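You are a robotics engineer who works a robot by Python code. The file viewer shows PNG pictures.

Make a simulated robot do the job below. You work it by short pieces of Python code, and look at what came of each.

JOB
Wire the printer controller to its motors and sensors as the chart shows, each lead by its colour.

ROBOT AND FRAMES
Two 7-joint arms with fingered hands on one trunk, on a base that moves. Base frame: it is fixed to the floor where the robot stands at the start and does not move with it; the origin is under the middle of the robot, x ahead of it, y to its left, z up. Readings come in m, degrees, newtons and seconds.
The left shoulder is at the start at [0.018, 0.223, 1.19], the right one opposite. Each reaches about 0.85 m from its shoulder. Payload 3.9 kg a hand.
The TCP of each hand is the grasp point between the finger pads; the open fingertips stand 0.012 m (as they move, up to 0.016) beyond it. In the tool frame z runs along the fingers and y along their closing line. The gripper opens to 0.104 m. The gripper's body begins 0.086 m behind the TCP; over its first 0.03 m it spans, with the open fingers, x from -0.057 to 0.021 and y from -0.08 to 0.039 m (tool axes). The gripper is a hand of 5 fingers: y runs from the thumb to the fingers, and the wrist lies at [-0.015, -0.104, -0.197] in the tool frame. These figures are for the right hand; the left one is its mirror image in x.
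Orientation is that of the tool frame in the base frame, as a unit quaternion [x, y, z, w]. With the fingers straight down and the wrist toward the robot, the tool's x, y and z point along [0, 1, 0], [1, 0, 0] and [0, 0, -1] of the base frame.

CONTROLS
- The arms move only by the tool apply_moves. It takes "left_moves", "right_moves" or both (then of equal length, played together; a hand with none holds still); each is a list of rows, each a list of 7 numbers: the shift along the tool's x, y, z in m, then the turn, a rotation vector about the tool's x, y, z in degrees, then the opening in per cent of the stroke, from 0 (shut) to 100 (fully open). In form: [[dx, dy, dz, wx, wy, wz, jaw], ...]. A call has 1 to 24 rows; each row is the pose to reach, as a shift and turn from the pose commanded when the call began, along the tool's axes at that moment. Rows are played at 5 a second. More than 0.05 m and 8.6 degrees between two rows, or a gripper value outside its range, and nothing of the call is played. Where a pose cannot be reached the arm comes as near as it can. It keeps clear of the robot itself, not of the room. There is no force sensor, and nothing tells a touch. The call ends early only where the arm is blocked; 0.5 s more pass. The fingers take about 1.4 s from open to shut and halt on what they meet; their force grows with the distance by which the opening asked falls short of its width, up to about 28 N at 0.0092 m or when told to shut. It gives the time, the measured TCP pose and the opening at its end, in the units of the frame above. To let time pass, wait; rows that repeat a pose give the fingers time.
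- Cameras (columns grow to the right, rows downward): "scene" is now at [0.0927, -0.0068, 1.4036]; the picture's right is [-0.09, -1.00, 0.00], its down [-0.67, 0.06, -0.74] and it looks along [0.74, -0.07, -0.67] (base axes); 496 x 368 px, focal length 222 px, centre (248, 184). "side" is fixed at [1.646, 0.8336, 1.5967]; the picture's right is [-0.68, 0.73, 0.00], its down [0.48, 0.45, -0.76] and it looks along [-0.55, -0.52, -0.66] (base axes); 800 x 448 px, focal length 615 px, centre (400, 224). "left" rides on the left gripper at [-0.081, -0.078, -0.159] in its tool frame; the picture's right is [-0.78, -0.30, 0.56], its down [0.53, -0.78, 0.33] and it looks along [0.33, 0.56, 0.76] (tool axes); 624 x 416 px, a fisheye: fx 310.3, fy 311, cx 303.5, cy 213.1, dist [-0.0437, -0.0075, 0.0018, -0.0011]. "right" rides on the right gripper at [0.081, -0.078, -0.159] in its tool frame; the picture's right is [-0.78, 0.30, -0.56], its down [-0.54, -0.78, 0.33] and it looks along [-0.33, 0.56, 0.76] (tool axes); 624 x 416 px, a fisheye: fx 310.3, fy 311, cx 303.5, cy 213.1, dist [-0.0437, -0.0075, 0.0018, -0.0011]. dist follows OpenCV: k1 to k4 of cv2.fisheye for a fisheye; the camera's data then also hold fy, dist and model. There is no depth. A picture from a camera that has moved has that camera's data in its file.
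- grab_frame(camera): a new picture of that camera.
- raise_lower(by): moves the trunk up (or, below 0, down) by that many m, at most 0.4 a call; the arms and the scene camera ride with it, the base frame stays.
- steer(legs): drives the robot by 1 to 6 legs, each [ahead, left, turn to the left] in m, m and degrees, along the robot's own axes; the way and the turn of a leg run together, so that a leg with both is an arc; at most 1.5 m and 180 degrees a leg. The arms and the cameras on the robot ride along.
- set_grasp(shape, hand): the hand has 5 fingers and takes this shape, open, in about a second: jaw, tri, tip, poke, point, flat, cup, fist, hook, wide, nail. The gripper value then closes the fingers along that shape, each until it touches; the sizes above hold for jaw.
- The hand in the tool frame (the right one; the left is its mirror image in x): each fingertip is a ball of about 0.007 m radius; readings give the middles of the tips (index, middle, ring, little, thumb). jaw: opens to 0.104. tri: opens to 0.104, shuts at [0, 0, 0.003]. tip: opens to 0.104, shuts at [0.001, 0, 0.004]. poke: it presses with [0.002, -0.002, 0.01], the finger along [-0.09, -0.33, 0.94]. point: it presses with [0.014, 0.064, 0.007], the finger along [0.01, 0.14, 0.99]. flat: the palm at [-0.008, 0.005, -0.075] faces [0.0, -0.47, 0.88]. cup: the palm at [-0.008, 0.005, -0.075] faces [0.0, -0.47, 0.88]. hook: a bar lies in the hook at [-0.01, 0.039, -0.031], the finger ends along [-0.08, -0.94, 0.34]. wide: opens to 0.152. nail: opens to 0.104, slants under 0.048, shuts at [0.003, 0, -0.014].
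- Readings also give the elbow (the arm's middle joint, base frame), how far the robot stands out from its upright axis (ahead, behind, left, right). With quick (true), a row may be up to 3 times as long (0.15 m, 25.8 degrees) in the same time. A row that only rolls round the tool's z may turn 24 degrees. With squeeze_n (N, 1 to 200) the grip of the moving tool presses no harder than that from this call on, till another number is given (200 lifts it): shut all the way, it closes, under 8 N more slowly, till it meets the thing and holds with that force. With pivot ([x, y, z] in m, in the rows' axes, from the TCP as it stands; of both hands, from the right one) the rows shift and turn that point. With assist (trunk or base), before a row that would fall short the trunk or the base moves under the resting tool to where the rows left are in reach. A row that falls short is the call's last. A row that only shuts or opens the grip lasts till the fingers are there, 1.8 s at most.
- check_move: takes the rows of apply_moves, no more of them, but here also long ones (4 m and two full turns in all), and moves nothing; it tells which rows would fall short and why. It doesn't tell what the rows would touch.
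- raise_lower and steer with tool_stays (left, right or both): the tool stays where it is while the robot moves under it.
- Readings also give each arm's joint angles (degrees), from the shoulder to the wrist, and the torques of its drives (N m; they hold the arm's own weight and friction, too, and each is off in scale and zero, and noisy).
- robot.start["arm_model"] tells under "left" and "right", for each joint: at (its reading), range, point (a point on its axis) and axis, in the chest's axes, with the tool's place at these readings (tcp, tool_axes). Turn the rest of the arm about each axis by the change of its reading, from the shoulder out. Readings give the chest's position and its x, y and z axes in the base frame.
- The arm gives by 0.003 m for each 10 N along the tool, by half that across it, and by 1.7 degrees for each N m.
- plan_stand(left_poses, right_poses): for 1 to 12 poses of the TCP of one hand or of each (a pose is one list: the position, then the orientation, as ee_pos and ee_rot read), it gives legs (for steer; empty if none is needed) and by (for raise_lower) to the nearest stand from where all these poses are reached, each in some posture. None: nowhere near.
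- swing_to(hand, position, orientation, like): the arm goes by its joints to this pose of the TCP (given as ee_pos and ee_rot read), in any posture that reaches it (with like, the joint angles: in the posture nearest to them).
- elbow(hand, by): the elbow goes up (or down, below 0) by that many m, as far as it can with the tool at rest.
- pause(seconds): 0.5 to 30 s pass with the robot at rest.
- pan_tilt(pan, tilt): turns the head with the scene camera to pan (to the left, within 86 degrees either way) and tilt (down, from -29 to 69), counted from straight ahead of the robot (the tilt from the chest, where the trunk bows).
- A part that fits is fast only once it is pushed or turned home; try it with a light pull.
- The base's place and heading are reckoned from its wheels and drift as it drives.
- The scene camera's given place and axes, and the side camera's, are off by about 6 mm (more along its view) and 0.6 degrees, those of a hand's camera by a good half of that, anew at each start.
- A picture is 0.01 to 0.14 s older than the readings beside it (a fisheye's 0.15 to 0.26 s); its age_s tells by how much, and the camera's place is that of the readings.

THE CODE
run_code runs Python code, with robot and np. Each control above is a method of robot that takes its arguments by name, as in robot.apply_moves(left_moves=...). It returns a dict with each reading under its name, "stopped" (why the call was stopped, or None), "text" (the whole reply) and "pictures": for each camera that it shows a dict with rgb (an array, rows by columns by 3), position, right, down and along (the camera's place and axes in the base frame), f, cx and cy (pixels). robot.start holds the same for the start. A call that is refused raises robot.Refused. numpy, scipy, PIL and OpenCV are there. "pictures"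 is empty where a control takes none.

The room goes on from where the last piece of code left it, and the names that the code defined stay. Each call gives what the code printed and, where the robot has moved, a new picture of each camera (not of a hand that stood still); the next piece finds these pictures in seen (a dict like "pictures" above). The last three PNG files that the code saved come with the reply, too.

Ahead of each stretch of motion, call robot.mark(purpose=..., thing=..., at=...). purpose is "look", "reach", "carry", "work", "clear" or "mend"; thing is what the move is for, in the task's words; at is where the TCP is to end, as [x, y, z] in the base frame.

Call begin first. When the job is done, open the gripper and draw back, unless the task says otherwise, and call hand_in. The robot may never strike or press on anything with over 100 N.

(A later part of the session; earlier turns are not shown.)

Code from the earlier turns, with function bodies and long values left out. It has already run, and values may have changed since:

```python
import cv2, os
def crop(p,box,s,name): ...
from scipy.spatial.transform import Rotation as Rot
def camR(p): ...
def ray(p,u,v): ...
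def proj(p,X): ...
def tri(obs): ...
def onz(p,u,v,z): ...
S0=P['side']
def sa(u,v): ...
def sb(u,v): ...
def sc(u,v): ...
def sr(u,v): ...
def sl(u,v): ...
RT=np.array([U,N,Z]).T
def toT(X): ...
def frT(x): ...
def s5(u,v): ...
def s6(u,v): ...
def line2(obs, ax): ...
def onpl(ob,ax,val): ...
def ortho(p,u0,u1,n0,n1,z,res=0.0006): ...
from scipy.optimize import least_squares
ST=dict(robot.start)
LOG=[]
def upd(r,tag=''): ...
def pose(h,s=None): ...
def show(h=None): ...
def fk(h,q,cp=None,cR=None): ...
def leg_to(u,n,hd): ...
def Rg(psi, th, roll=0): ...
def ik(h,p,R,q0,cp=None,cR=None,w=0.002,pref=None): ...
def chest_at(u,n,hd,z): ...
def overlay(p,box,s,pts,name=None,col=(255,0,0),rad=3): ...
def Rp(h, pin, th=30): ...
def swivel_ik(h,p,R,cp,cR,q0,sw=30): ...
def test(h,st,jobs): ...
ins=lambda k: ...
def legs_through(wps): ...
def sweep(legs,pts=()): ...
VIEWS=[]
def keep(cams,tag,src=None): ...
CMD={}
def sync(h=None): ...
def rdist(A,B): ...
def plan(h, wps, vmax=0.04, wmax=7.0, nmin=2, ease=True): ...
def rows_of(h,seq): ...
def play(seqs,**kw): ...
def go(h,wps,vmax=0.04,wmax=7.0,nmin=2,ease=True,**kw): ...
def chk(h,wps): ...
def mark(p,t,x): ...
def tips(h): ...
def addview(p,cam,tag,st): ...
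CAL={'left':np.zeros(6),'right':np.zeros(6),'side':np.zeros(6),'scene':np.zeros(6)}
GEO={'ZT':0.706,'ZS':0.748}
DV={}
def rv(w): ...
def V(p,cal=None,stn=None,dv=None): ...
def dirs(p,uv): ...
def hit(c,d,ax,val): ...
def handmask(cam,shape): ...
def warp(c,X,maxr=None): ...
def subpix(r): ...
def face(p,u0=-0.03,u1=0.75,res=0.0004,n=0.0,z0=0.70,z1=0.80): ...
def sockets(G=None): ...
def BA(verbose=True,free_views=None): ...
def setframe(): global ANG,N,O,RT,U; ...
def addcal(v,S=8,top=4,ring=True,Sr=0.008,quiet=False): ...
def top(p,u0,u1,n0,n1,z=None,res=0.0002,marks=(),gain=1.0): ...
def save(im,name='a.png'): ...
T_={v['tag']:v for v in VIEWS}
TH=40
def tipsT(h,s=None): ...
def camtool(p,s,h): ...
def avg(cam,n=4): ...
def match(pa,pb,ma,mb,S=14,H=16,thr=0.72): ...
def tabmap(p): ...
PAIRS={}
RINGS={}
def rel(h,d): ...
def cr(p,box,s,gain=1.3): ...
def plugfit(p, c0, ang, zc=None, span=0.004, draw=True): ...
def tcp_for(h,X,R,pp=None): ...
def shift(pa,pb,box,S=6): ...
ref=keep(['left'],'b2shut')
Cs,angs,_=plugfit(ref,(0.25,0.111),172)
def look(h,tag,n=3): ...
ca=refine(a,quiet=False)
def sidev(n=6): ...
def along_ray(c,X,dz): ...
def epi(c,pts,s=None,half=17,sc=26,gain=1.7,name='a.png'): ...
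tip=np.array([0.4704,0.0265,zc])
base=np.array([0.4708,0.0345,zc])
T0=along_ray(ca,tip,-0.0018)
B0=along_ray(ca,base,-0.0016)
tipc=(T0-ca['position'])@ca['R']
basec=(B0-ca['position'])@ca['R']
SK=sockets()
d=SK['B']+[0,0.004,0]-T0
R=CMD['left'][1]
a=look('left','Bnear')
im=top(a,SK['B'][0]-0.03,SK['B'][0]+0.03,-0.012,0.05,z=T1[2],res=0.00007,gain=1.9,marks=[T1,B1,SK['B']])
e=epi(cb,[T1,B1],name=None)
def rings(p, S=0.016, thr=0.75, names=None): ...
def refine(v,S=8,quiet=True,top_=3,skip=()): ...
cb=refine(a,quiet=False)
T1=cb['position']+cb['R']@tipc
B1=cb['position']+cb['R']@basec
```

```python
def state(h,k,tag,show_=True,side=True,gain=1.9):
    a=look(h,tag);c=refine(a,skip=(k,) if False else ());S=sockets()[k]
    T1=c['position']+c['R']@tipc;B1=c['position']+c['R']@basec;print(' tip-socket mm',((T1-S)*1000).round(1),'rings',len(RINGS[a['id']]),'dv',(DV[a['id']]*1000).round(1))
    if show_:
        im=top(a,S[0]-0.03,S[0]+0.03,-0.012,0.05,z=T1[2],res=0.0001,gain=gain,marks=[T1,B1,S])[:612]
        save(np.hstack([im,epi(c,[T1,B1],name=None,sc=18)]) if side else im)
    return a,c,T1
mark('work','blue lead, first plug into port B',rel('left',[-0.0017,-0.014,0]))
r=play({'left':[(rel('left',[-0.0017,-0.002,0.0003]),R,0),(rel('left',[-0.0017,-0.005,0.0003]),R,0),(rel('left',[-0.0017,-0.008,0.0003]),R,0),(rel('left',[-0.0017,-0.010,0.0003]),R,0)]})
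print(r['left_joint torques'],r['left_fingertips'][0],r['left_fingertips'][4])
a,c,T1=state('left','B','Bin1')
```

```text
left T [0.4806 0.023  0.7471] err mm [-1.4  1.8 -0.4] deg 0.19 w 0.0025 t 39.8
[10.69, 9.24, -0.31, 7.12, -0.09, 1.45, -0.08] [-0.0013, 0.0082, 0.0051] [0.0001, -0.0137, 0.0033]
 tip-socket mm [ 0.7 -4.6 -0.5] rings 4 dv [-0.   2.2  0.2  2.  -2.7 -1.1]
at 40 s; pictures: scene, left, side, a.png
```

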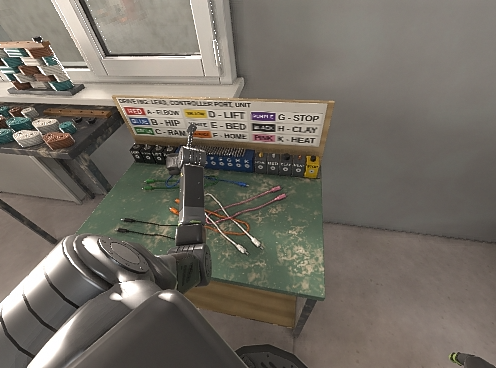

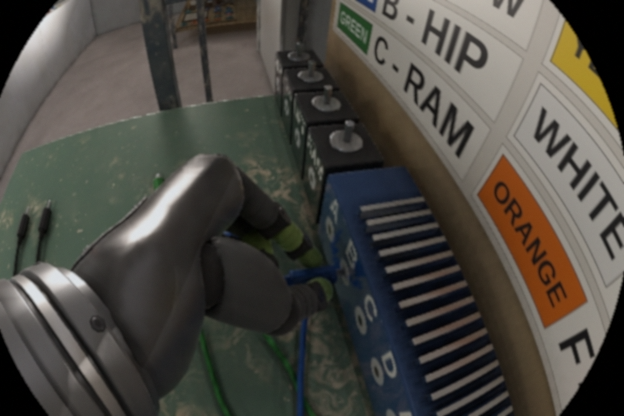

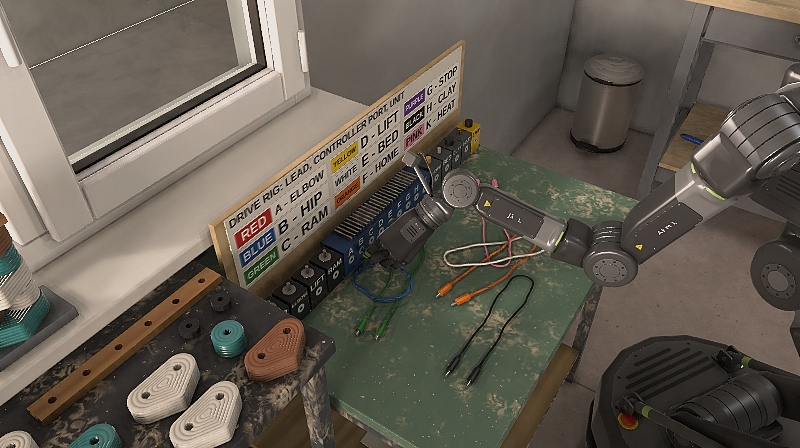

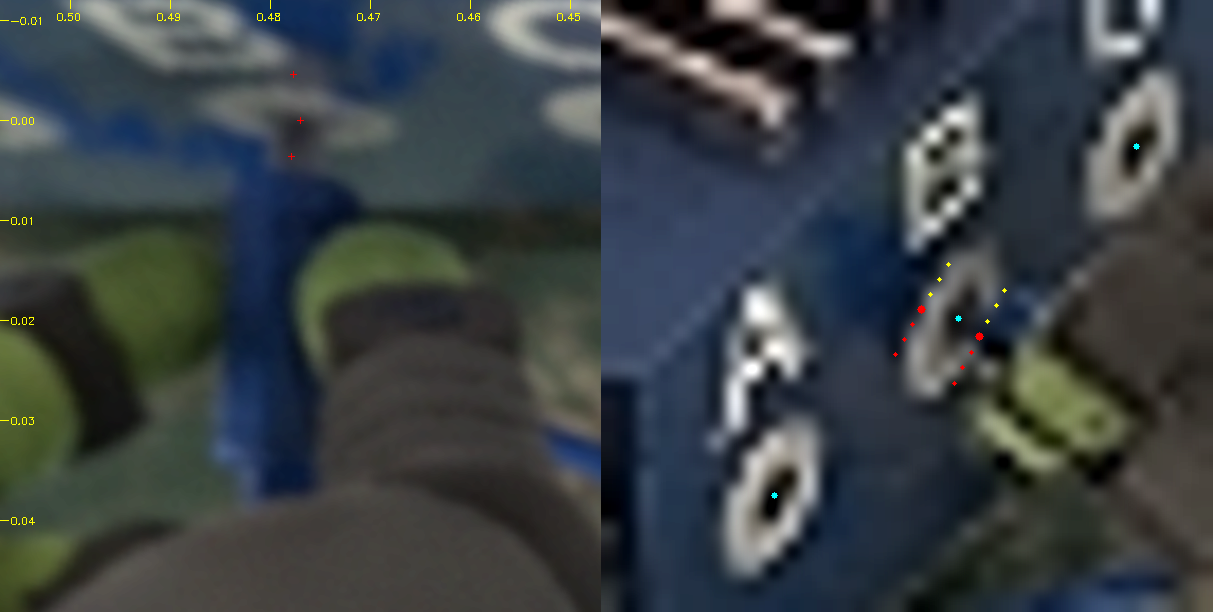

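```python
print(LOG[-2][1]['left_joint torques'])
r=play({'left':[(rel('left',[-0.0005,-0.003,0.0003]),R,0),(rel('left',[-0.0005,-0.006,0.0003]),R,0)]})
print(r['left_joint torques'],r['left_fingertips'][0],r['left_fingertips'][4])
a,c,T1=state('left','B','Bin2')
```

```text
[9.49, 8.83, 0.22, 7.28, -0.41, 0.76, -0.24]
 left T [0.4818 0.0161 0.7496] err mm [0.4 0.9 1.8] deg 0.16 w 0.0007 t 40.9
[9.98, 7.88, -0.3, 5.98, -0.2, 0.76, -0.18] [-0.002, 0.003, 0.0044] [-0.0024, -0.0086, 0.0011]
 tip-socket mm [  0.7 -11.    1.4] rings 2 dv [-0.4  0.8  0.2  1.3 -0.8 -0.1]
at 41 s; pictures: scene, left, side, a.png
```

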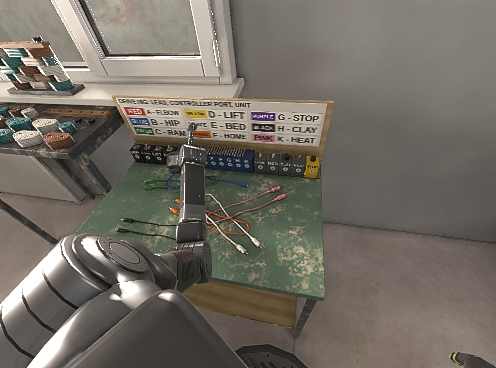

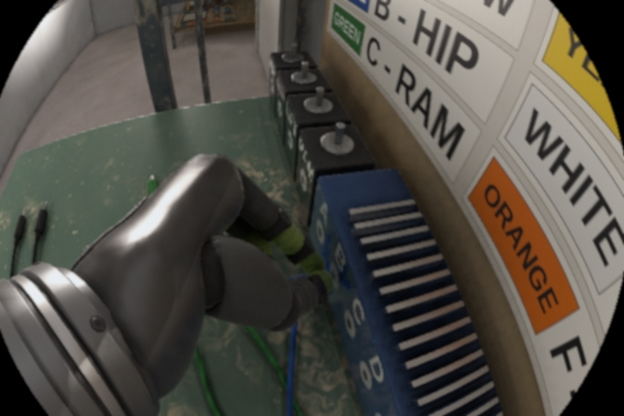

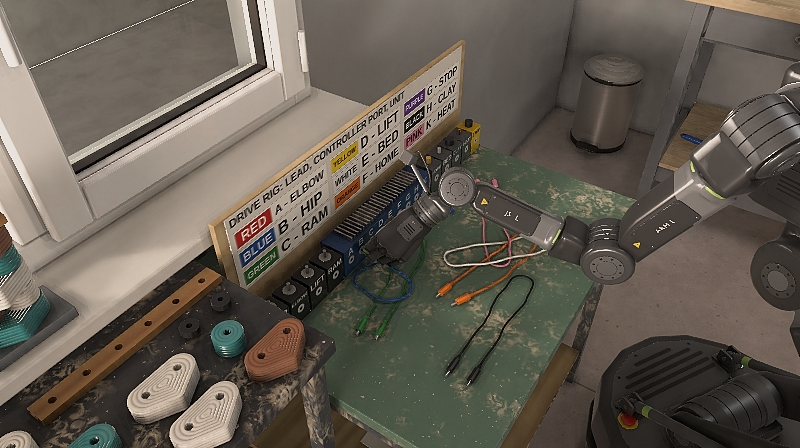

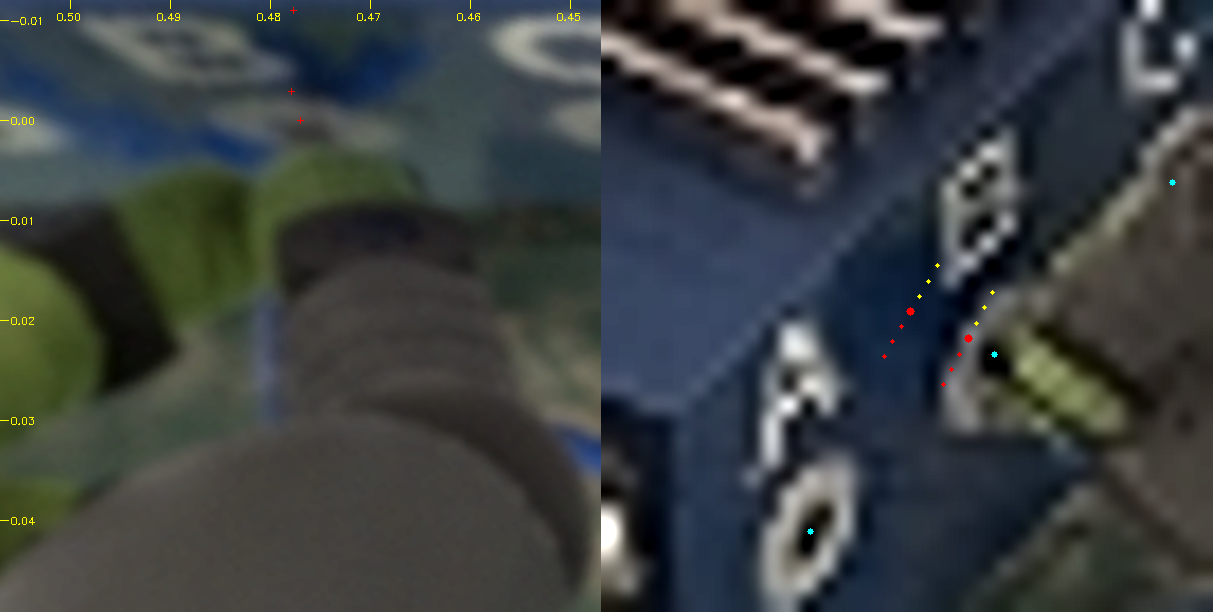

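```python
mark('mend','blue lead, first plug',rel('left',[0,0.04,0.022]))
r=go('left',[(rel('left',[0,0.008,0.014]),R,5),(rel('left',[0,0.04,0.022]),R,24)],vmax=0.02)
a,c,T1=state('left','B','Bout',show_=False)
S=sockets()['B'];s=sidev();q=proj(V(s),S).astype(int)
save(np.hstack([cr(a,(300,215,410,325),7,1.7),cr(s,(q[0]-20,q[1]-25,q[0]+50,q[1]+45),11,1.7)]))
```

```text
left T [0.4812 0.0555 0.7704] err mm [-0.2  0.3  0.6] deg 0.19 w 0.0225 t 42.4
 tip-socket mm [ 0.5 27.9 21.6] rings 7 dv [ 0.6  0.5 -1.6  1.8 -0.8 -0.4]
at 42 s; pictures: scene, left, side, a.png
```

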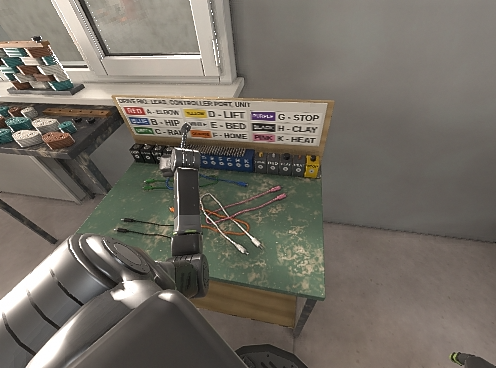

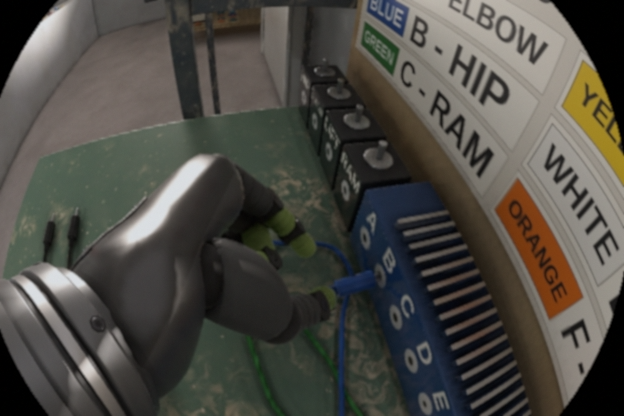

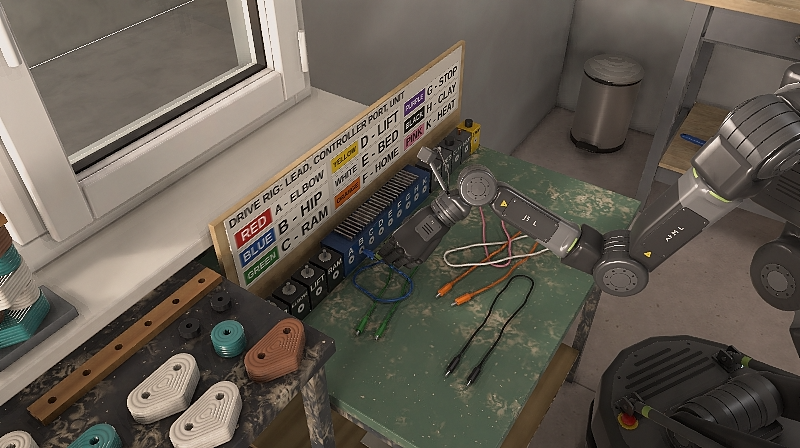

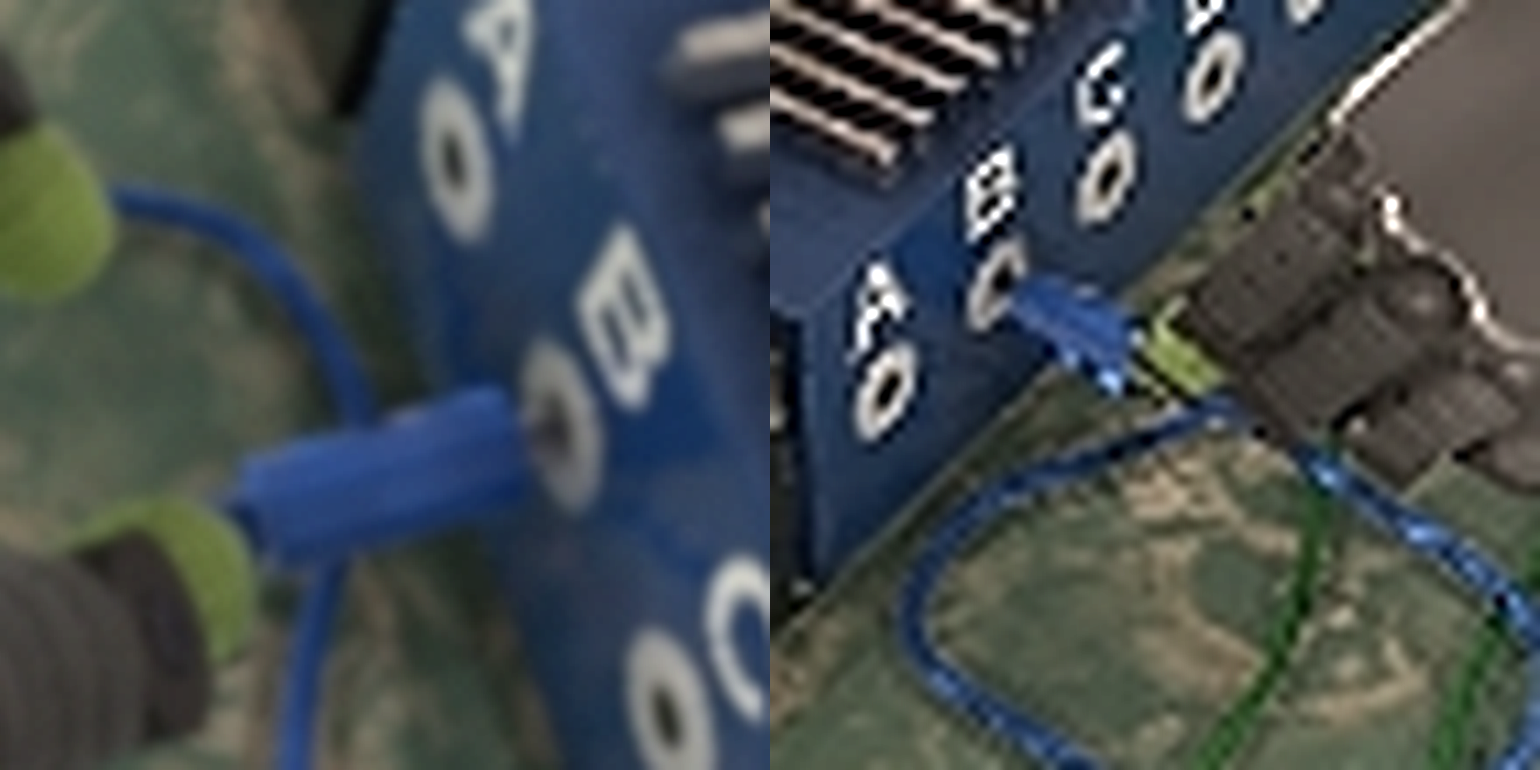

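```python
im=top(a,S[0]-0.03,S[0]+0.03,-0.012,0.05,z=S[2],res=0.0001,gain=1.7,marks=[S,S+[0,.005,0],S+[0,.0335,0]])[:612]
s=sidev();s['id']=-5
im2=top(s,S[0]-0.03,S[0]+0.03,-0.012,0.05,z=S[2],res=0.0001,gain=1.7,marks=[S,S+[0,.005,0],S+[0,.0335,0]])[:612]
save(np.hstack([im,im2]));print(S,tipsT('left'),toT(CMD['left'][0]))
```

```text
[0.477  0.     0.7388] [array([0.501 , 0.0544, 0.7672]), array([0.4621, 0.0522, 0.7682])] [0.4815 0.0552 0.7698]
at 42 s; pictures: a.png
```

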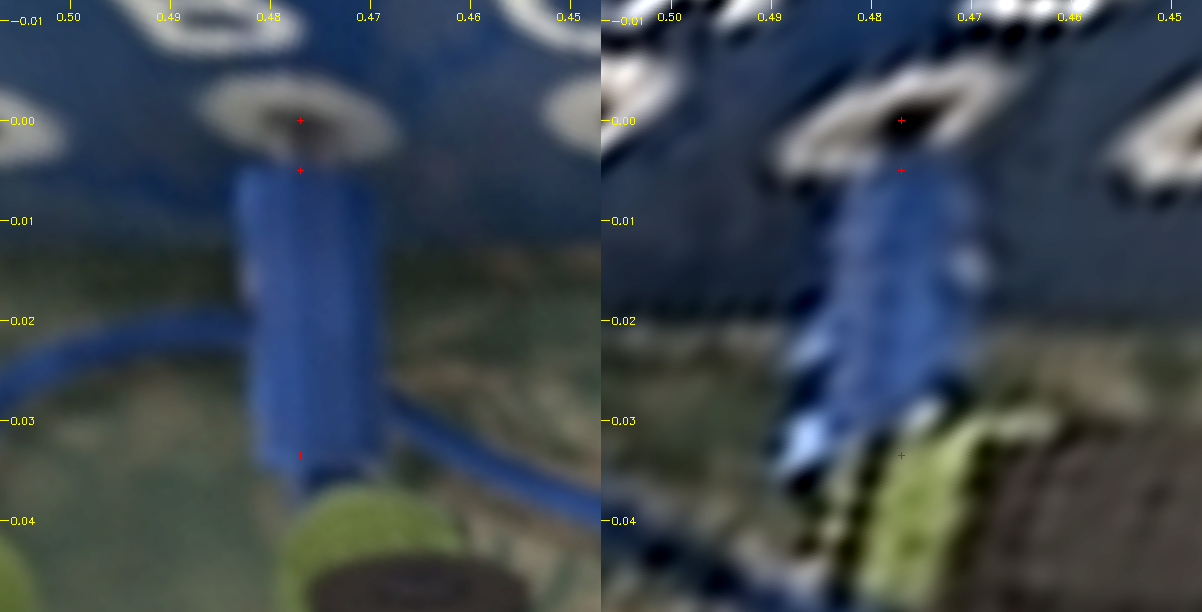

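```python
R=Rp('left',-88,TH);G=np.array([0.4790,0.026,0.7395])
mark('reach','blue lead, first plug',frT(G))
r=go('left',[(frT(G+[0,0.006,0.016]),R,24),(frT(G),R,24)],vmax=0.015)
print(tipsT('left'))
r=play({'left':[(frT(G),R,0)]},squeeze_n=15);print(r['left_joint torques'],r['left_fingertips'][0],r['left_fingertips'][4])
a1=look('left','Bregrip',1)
mark('work','blue lead, first plug into port B',rel('left',[0,-0.009,0]))
r=play({'left':[(rel('left',[0,-x,z]),R,0) for x,z in((.002,.0005),(.005,.001),(.008,.001),(.009,.001))]});print(r['left_joint torques'],r['left_fingertips'][0],r['left_fingertips'][4])
a2=look('left','Bpush');ims=[]
for v in(a1,a2):
    refine(v);ims.append(top(v,S[0]-0.03,S[0]+0.03,-0.012,0.05,z=S[2],res=0.0001,gain=2,marks=[S,S+[0,.005,0],S+[0,.0335,0]])[:612])
save(np.hstack(ims))
```

```text
left T [0.4769 0.024  0.7396] err mm [-2.1 -2.   0.1] deg 0.25 w 0.0229 t 44.1
[array([0.4966, 0.0224, 0.7364]), array([0.4577, 0.0214, 0.7375])]
 left T [0.4774 0.0259 0.7399] err mm [-1.6 -0.1  0.4] deg 0.3 w 0.0057 t 45.7
[10.37, 7.66, -0.94, 7.45, -0.04, 0.95, -0.2] [-0.0016, 0.0096, 0.0051] [-0.0003, -0.013, 0.0035]
 left T [0.4799 0.0229 0.7402] err mm [ 0.9  5.9 -0.3] deg 0.59 w 0.0055 t 46.6
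[14.61, 9.93, -2.84, 8.13, 0.57, 3.06, 0.07] [-0.002, 0.0091, 0.0048] [0.0025, -0.0115, 0.0022]
at 47 s; pictures: scene, left, side, a.png
```

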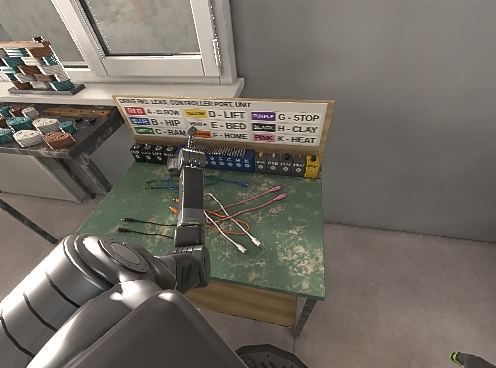

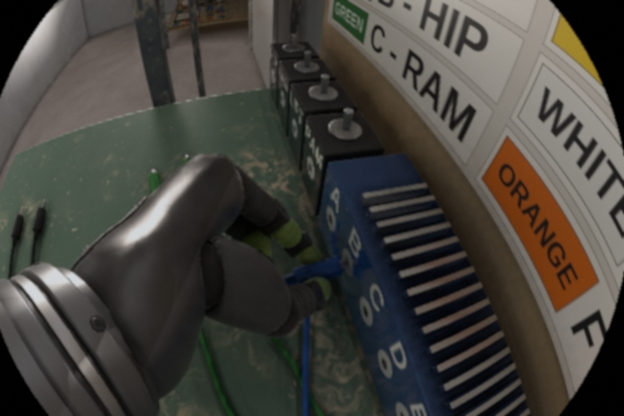

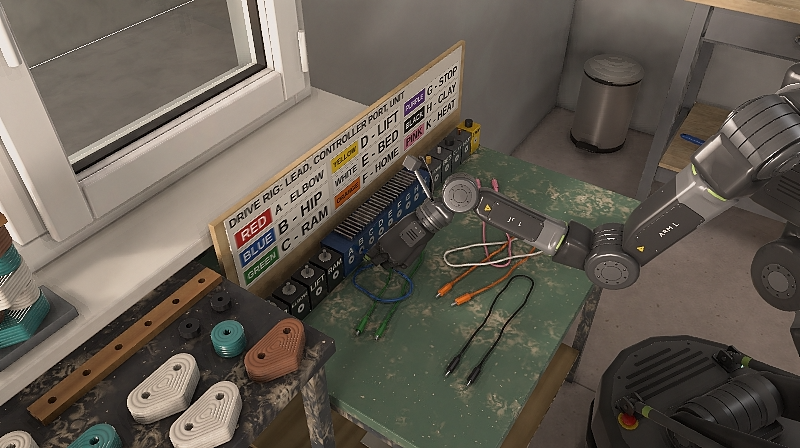

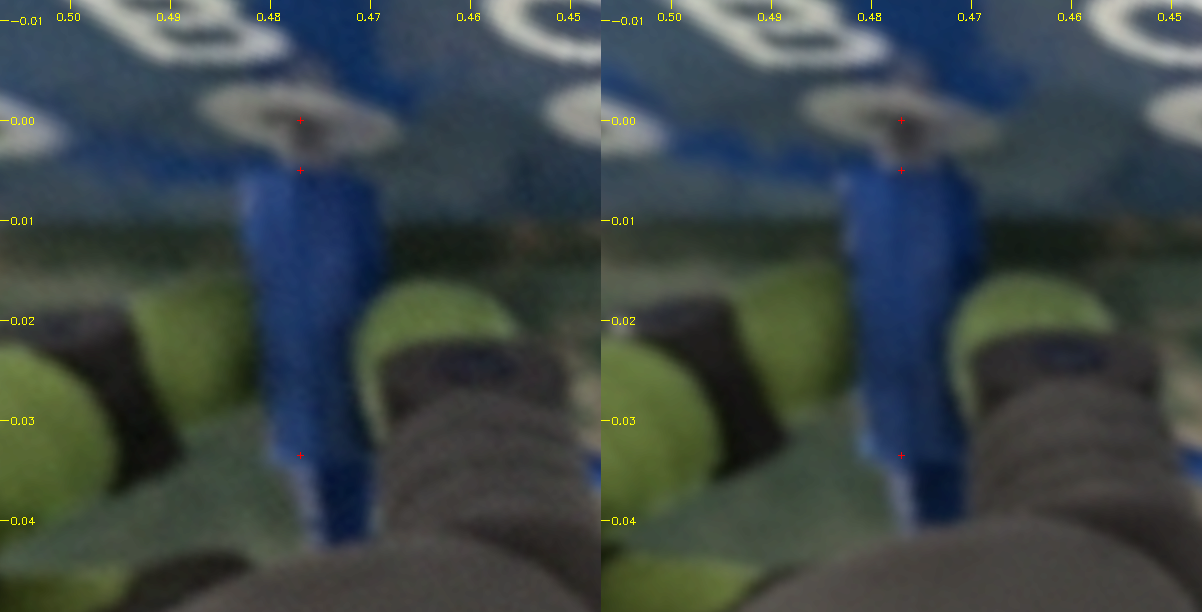

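```python
r=play({'left':[(rel('left',d),R,0) for d in([0.0005,0,0.0012],[0.001,-0.0005,0.0025],[0.001,-0.001,0.003])]},squeeze_n=22);print(r['left_joint torques'],r['left_fingertips'][0],r['left_fingertips'][4])
a2=look('left','Bpush2');refine(a2)
def sockview(v,S,gain=2): return top(v,S[0]-0.025,S[0]+0.025,-0.01,0.048,z=S[2],res=0.0001,gain=gain,marks=[S,S+[0,.005,0],S+[0,.0335,0]])[:576,:498]
pk=plugfit(VIEWS[8],(0.105,0.07),-148);pk2=top(T_['L0'],0.06,0.14,0.04,0.125,res=0.00015,gain=1.5)
save(np.hstack([ims[1][:566],sockview(a2,S)[:566],pk2[:566]]))
```

```text
left T [0.4795 0.0202 0.7416] err mm [-0.5  4.2 -1.9] deg 0.79 w 0.0045 t 47.7
[14.67, 9.92, -2.67, 8.42, 0.75, 3.11, 0.02] [-0.0006, 0.0101, 0.0047] [0.0017, -0.0114, 0.0022]
 plug [0.1137 0.0696 0.7048] pin -145.1 score 0.34
at 48 s; pictures: scene, side, a.png
```

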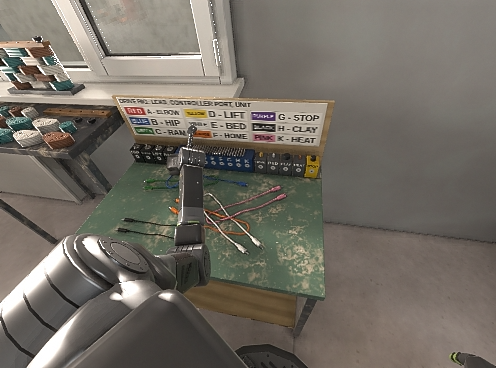

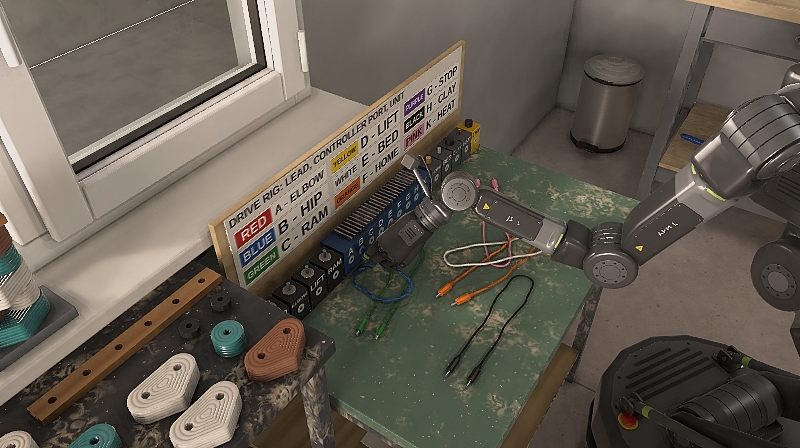

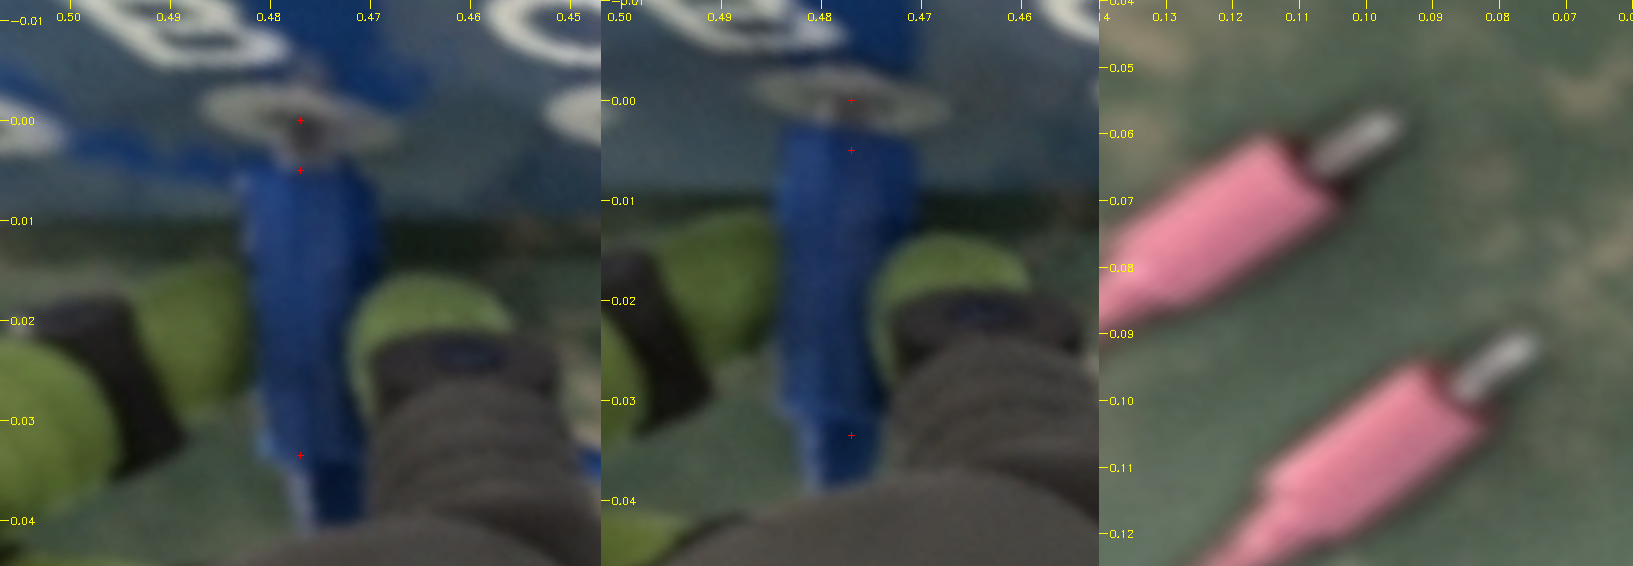

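```python
r=play({'left':[(rel('left',d),R,0) for d in([0,-0.002,0],[0,-0.004,-0.0003])]});print(r['left_joint torques'],r['left_fingertips'][0],r['left_fingertips'][4])
a3=look('left','Bpush3');refine(a3,quiet=False)
save(np.hstack([sockview(a2,S),sockview(a3,S)]))
```

```text
left T [0.4784 0.0169 0.7415] err mm [-1.6  4.9 -1.7] deg 0.74 w 0.0045 t 48.4
[14.41, 10.24, -2.28, 8.1, 0.52, 3.27, 0.15] [-0.0012, 0.0093, 0.0051] [0.0008, -0.0114, 0.0022]
  dv [ 0.2  0.8 -0.2  1.3 -0.1  0. ] tab [45, 42, 39] {'D': (0.94, [-0.1, 0.1]), 'LIFT': (0.97, [0.0, -0.0]), 'ELBOW': (0.96, [-0.0, 0.0])}
at 48 s; pictures: scene, left, side, a.png
```

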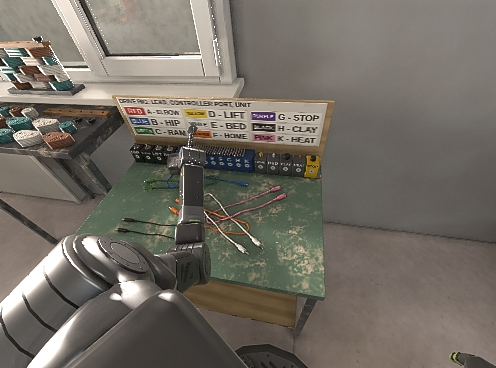

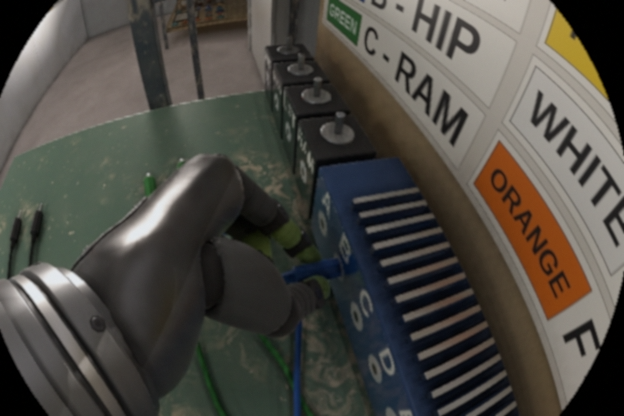

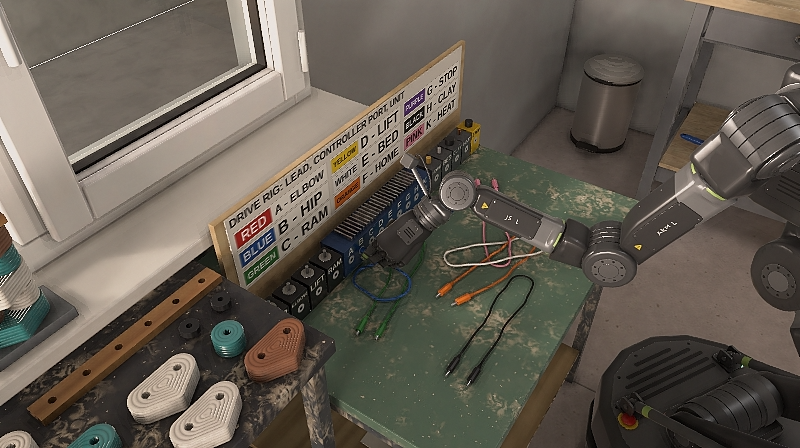

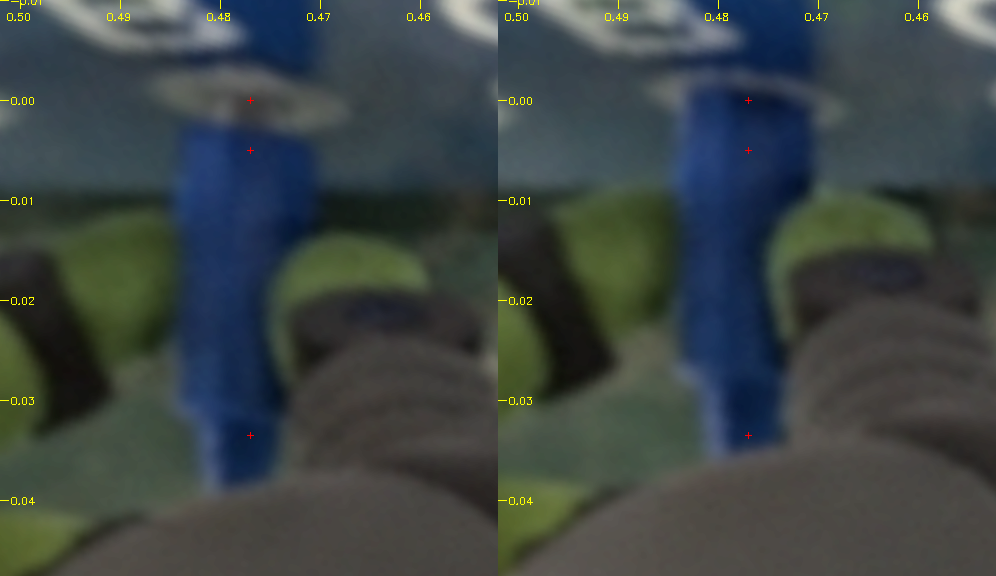

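```python
def force(h,r,r0):
    # rough hand force (rig frame) from the change of joint torques
    q=np.array(r[h+'_joint angles']);p0,R0_,_=fk(h,q);J=np.array([(fk(h,q+np.eye(7)[i]*0.1)[0]-p0)/np.radians(0.1) for i in range(7)])
    w=np.array([.5,.5,.7,.7,2,2,2]);F=np.linalg.lstsq(J*w[:,None],(np.array(r[h+'_joint torques'])-r0[h+'_joint torques'])*w,rcond=None)[0];return (F@RT).round(1)
r0=LOG[-5][1];print(r0['left_joint torques'],[force('left',x[1],r0) for x in LOG[-4:]])
r=play({'left':[(rel('left',[0,-0.0025,0]),R,0)]});print(force('left',r,r0));a4=look('left','Bpush4',2);refine(a4)
mark('work','blue lead, light pull on the plug in port B',rel('left',[0,0.014,0]))
r=play({'left':[(rel('left',[0,x,-0.001]),R,0) for x in(0.006,0.011,0.014)]});print(force('left',r,r0));a5=look('left','Bpull',2);refine(a5)
save(np.hstack([sockview(v,S) for v in(a3,a4,a5)]))
```

```text
[9.72, 9.13, -0.08, 7.04, -0.57, 0.79, -0.15] [array([-3.1,  0.1,  0.7]), array([ -1.6, -12.9,   1. ]), array([ -2.1, -12.9,   1.3]), array([ -0. , -14.7,   0.2])]
 left T [0.4782 0.0178 0.7428] err mm [-1.8  8.3 -0.4] deg 0.79 w 0.0047 t 49.0
[  0.1 -19.2  -0.3]
 left T [0.478  0.0198 0.7423] err mm [-2.  -3.7  0.1] deg 0.12 w 0.0044 t 49.9
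[-3.4  5.5  0.8]
at 50 s; pictures: scene, side, a.png
```

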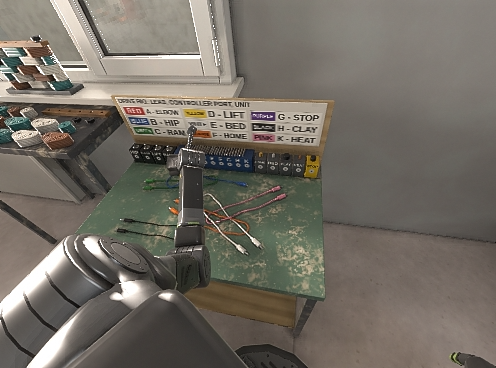

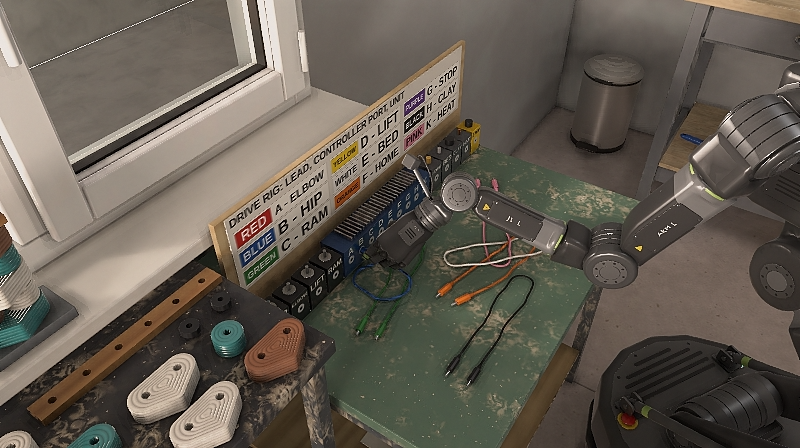

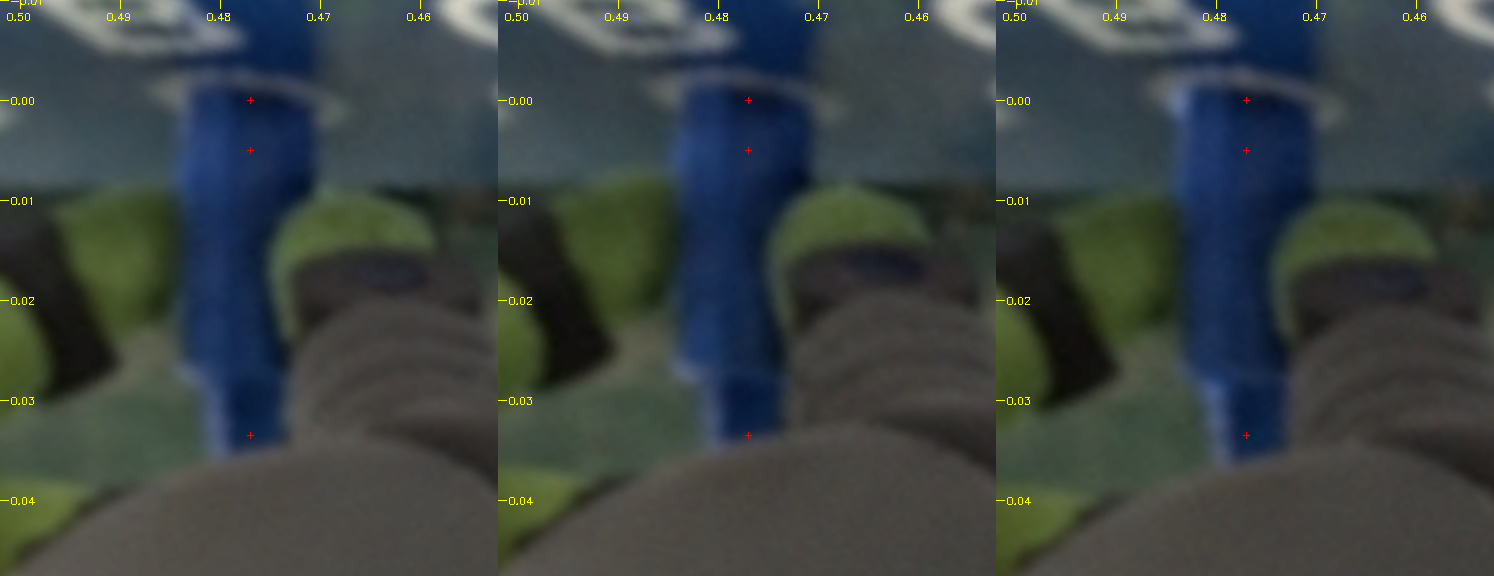

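```python
MNT={}
rs=[camtool(v,v['st'],'left') for v in VIEWS if 'st' in v and v['cam']=='left']
MNT['left']=(np.array([-0.081,-0.078,-0.159]),Rot.from_rotvec(np.radians([r_[1] for r_ in rs])).mean().as_matrix());print(np.mean([r_[0] for r_ in rs],0),np.std([r_[0] for r_ in rs],0),np.std([r_[1] for r_ in rs],0))
Mx=np.diag([-1,1,1]);MNT['right']=(Mx@MNT['left'][0],Mx@MNT['left'][1]@Mx)
def vtcp(v):
    c=V(v);h=v['cam'];Rn=c['R']@rv(CAL[h][3:]).T;pn=c['position']-Rn@CAL[h][:3];Rt=Rn@MNT[h][1].T;return pn-Rt@MNT[h][0],Rt
BIAS={'left':np.zeros(3),'right':np.zeros(3)}
def see(h,tag,n=3,quiet=True):
    v=look(h,tag,n);refine(v,quiet=quiet);p,Rt=vtcp(v);v['cmd']=toT(CMD[h][0]);v['bias']=p-v['cmd']
    print(' seen TCP',p,'-cmd mm',(v['bias']*1000).round(1),'rot',np.degrees(Rot.from_matrix(Rt@(RT.T@CMD[h][1]).T).as_rotvec()).round(1),'rings',len(RINGS[v['id']]));return v
p_,Rt=vtcp(ref);print('plug in tool at shut',Rt.T@(Cs-p_),p_)
def hover_wp(h,C,ang,up=0.03,side=0.007):
    R=Rp(h,ang,TH);y=RT.T@R[:,1];return (tcp_for(h,np.array(C)-y*side+[0,0,up],R)-RT@BIAS[h],R,26)
BIAS['left']=np.array([-0.001,0,0.0005])
mark('clear','blue lead, first plug',rel('left',[0,0.03,0.03]))
play({'left':[(rel('left',[0,-0.003,0]),R,24)]})
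C=np.array([0.2456,0.0674,0.7048]);w=[(rel('left',[0,0.012,0.022]),R,26),(tcp_for('left',[0.37,0.10,0.775],Rp('left',225,TH)),Rp('left',225,TH),26),hover_wp('left',C,179)]
mark('reach','blue lead, second plug',w[-1][0])
go('left',w);a=see('left','b1hover')
f=plugfit(a,C[:2],179,span=0.006);save(f[2])
```

```text
[-0.0815 -0.0782 -0.1584] [0.0008 0.0011 0.0008] [0.0984 0.1006 0.0787]
plug in tool at shut [ 0.0025 -0.0005  0.0081] [0.253  0.1091 0.7127]
 left T [0.4779 0.02   0.7428] err mm [-2.1 -0.5  0.6] deg 0.19 w 0.0124 t 50.7
 left T [0.2504 0.0733 0.7374] err mm [ 0.7 -0.1  0.4] deg 0.07 w 0.0279 t 54.7
 seen TCP [0.2503 0.0738 0.738 ] -cmd mm [0.7 0.5 1. ] rot [0.2 0.1 0.6] rings 7
 plug [0.2461 0.0659 0.7048] pin 169.1 score 0.54
at 55 s; pictures: scene, left, side, a.png
```

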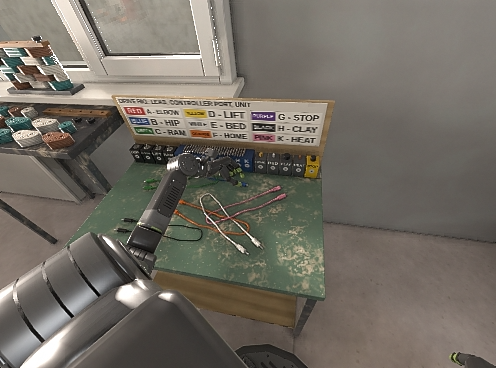

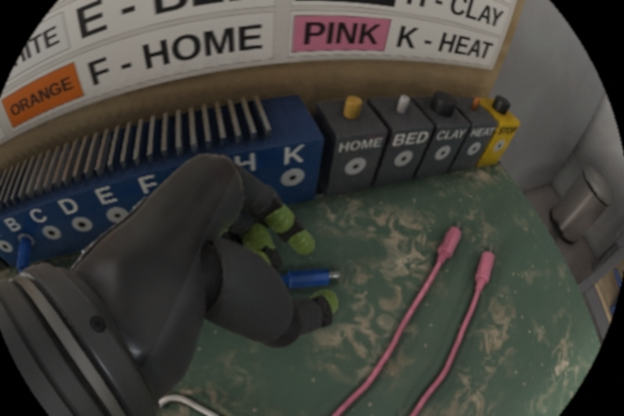

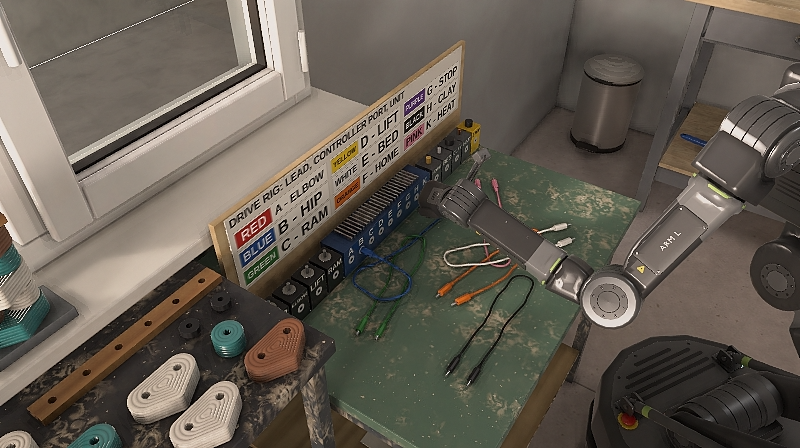

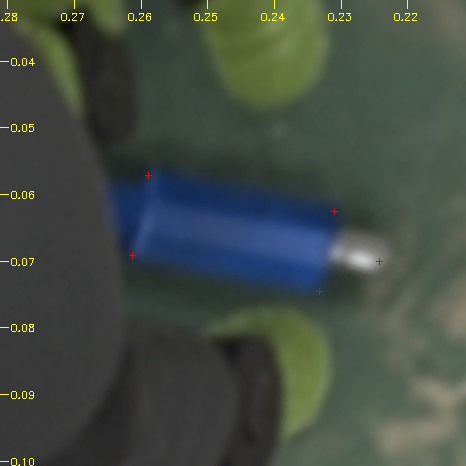

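```python
PT={'left':np.array([0.0025,-0.0005,0.0081]),'right':np.array([-0.0025,-0.0005,0.0081])};YAW={'left':4,'right':-4}
HOLD={}
def pick(h,C,ang,v,thing,press=0.0028,back=0.0,sq=5,R=None):
    global ref
    R=Rp(h,ang+YAW[h],TH) if R is None else R;d=np.array([np.cos(np.radians(ang)),np.sin(np.radians(ang)),0])
    b=0.7*v['bias']+0.3*BIAS[h];BIAS[h]=b
    p=frT(np.array(C)-d*back-b)-R@PT[h];p[2]=GEO['ZT']+0.0139-b[2]-press
    mark('reach',thing,p)
    r0=LOG[-1][1];seq=plan(h,[(p+[0,0,0.011],R,24),(p,R,24)],vmax=0.012)
    r=play({h:seq+[(p,R,0)]},squeeze_n=sq);print(' force',force(h,r,r0),r[h+'_fingertips'][0],r[h+'_fingertips'][4])
    ref=see(h,'shut',2);HOLD[h]=dict(ref=ref,hp=V(ref)['position'][2]-C[2]+0.0018,R=R,ang=ang);return ref
def liftseq(h,zs=(0.005,0.012,0.02)): return [(rel(h,[0,0,z]),CMD[h][1],0) for z in zs]
def carry(h,wps,lift=True,vmax=0.032):
    s=liftseq(h) if lift else [];c0=CMD[h]
    if s: CMD[h]=s[-1][:2]
    s2=plan(h,wps,vmax=vmax);CMD[h]=c0;return play({h:s+s2})
def standoff(h,k,gap,ahead=0.0245,dz=0.0):
    R=Rp(h,-90+YAW[h],TH);X=sockets()[k]+[0,gap+ahead,dz]
    return (frT(X-BIAS[h])-R@(PT[h]+[0,0,0.0015]),R,0)
def inhand(h,k,tag,gain=1.9,sidecam=True):
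    v=see(h,tag);c=V(v);S=sockets()[k];zc=c['position'][2]-HOLD[h]['hp'];HOLD[h].update(v=v,zc=zc,k=k)
    print(' socket',S,'assumed plug z',round(zc,4),'w',ST[h+'_gripper_width'],ST[h+'_fingertips'][0],ST[h+'_fingertips'][4])
    im=top(v,S[0]-0.025,S[0]+0.025,-0.008,0.06,z=zc,res=0.0001,gain=gain,marks=[S]);HOLD[h]['org']=(S[0]+0.025,-0.008);save(im);return v
pick('left',f[0],f[1],a,'blue lead, second plug')
w=[(tcp_for('left',[0.40,0.115,0.785],Rp('left',222,TH)),Rp('left',222,TH),0),(tcp_for('left',[0.62,0.09,0.775],Rp('left',262,TH)),Rp('left',262,TH),0),standoff('left','HIP',0.012)]
chk('left',w);mark('carry','blue lead, second plug to HIP',w[-1][0])
carry('left',w);show('left');v=inhand('left','HIP','HIPstand')
```

```text
left T [0.2493 0.0629 0.7123] err mm [ 0.2 -1.7  3.2] deg 0.39 w 0.0112 t 56.8
 force [ 1.3  3.5 -3.1] [-0.0012, 0.0125, 0.0053] [-0.0008, -0.0163, 0.0032]
 seen TCP [0.2475 0.0639 0.7123] -cmd mm [-1.6 -0.8  3.3] rot [-0.2  0.2  0.1] rings 6
every row is in reach
 left T [0.7125 0.0379 0.7477] err mm [-1.3 -2.6  0.8] deg 0.24 w 0.0002 t 62.8
left T [0.7125 0.0379 0.7477] w 0.0002 q [17.9, 42.8, 57.6, 54.6, -9.3, -48.5, 79.9] elb [0.4253 0.4154 0.8758]
base [0.0792 0.7335] -120.5 chest [0.078  0.7293 1.0985] stop None t 62.8
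 seen TCP [0.7116 0.0397 0.7478] -cmd mm [-2.1 -0.8  0.8] rot [0.4 0.1 0. ] rings 2
 socket [0.7137 0.     0.7388] assumed plug z 0.7393 w 0.0002 [-0.0025, 0.0027, 0.0034] [0.0002, -0.0068, 0.0024]
at 63 s; pictures: scene, left, side, a.png
```

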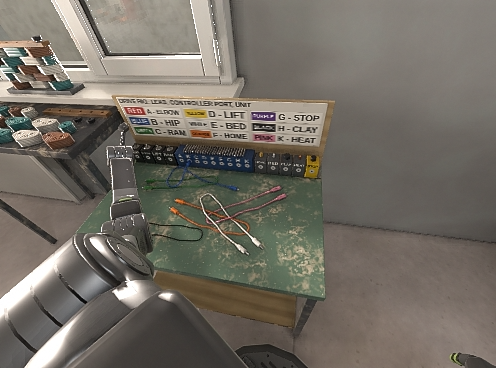

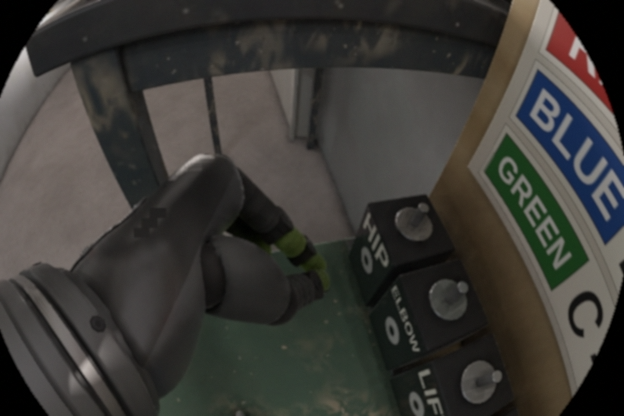

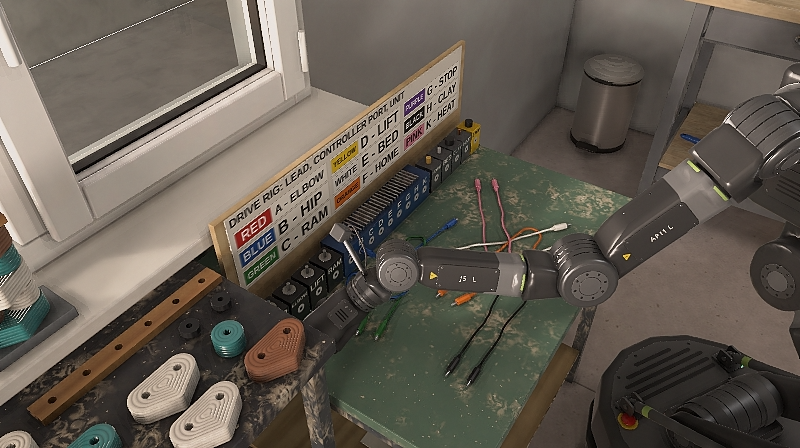

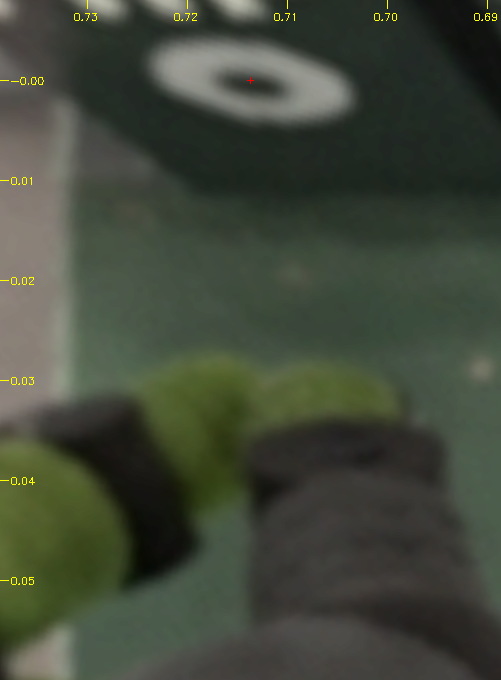

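```python
addcal(v,quiet=True);RINGS[v['id']]=rings(v,S=0.003,thr=0.9)
s=sidev();save(top(s,0.15,0.78,-0.01,0.36,res=0.0005,gain=1.3),'b.png')
C=onpl((S0,448,222),2,0.705) if False else hit(V(s),dirs(s,[450,222]),2,0.7048)[0];print(C)
f=plugfit(s,C[:2],175,span=0.006);save(np.hstack([f[2],cr(ref,(260,215,376,332),4)[:466]]))
```

```text
[0.2717 0.0879 0.7048]
 plug [0.2729 0.0908 0.7048] pin 167.7 score 0.64
at 63 s; pictures: b.png, a.png
```

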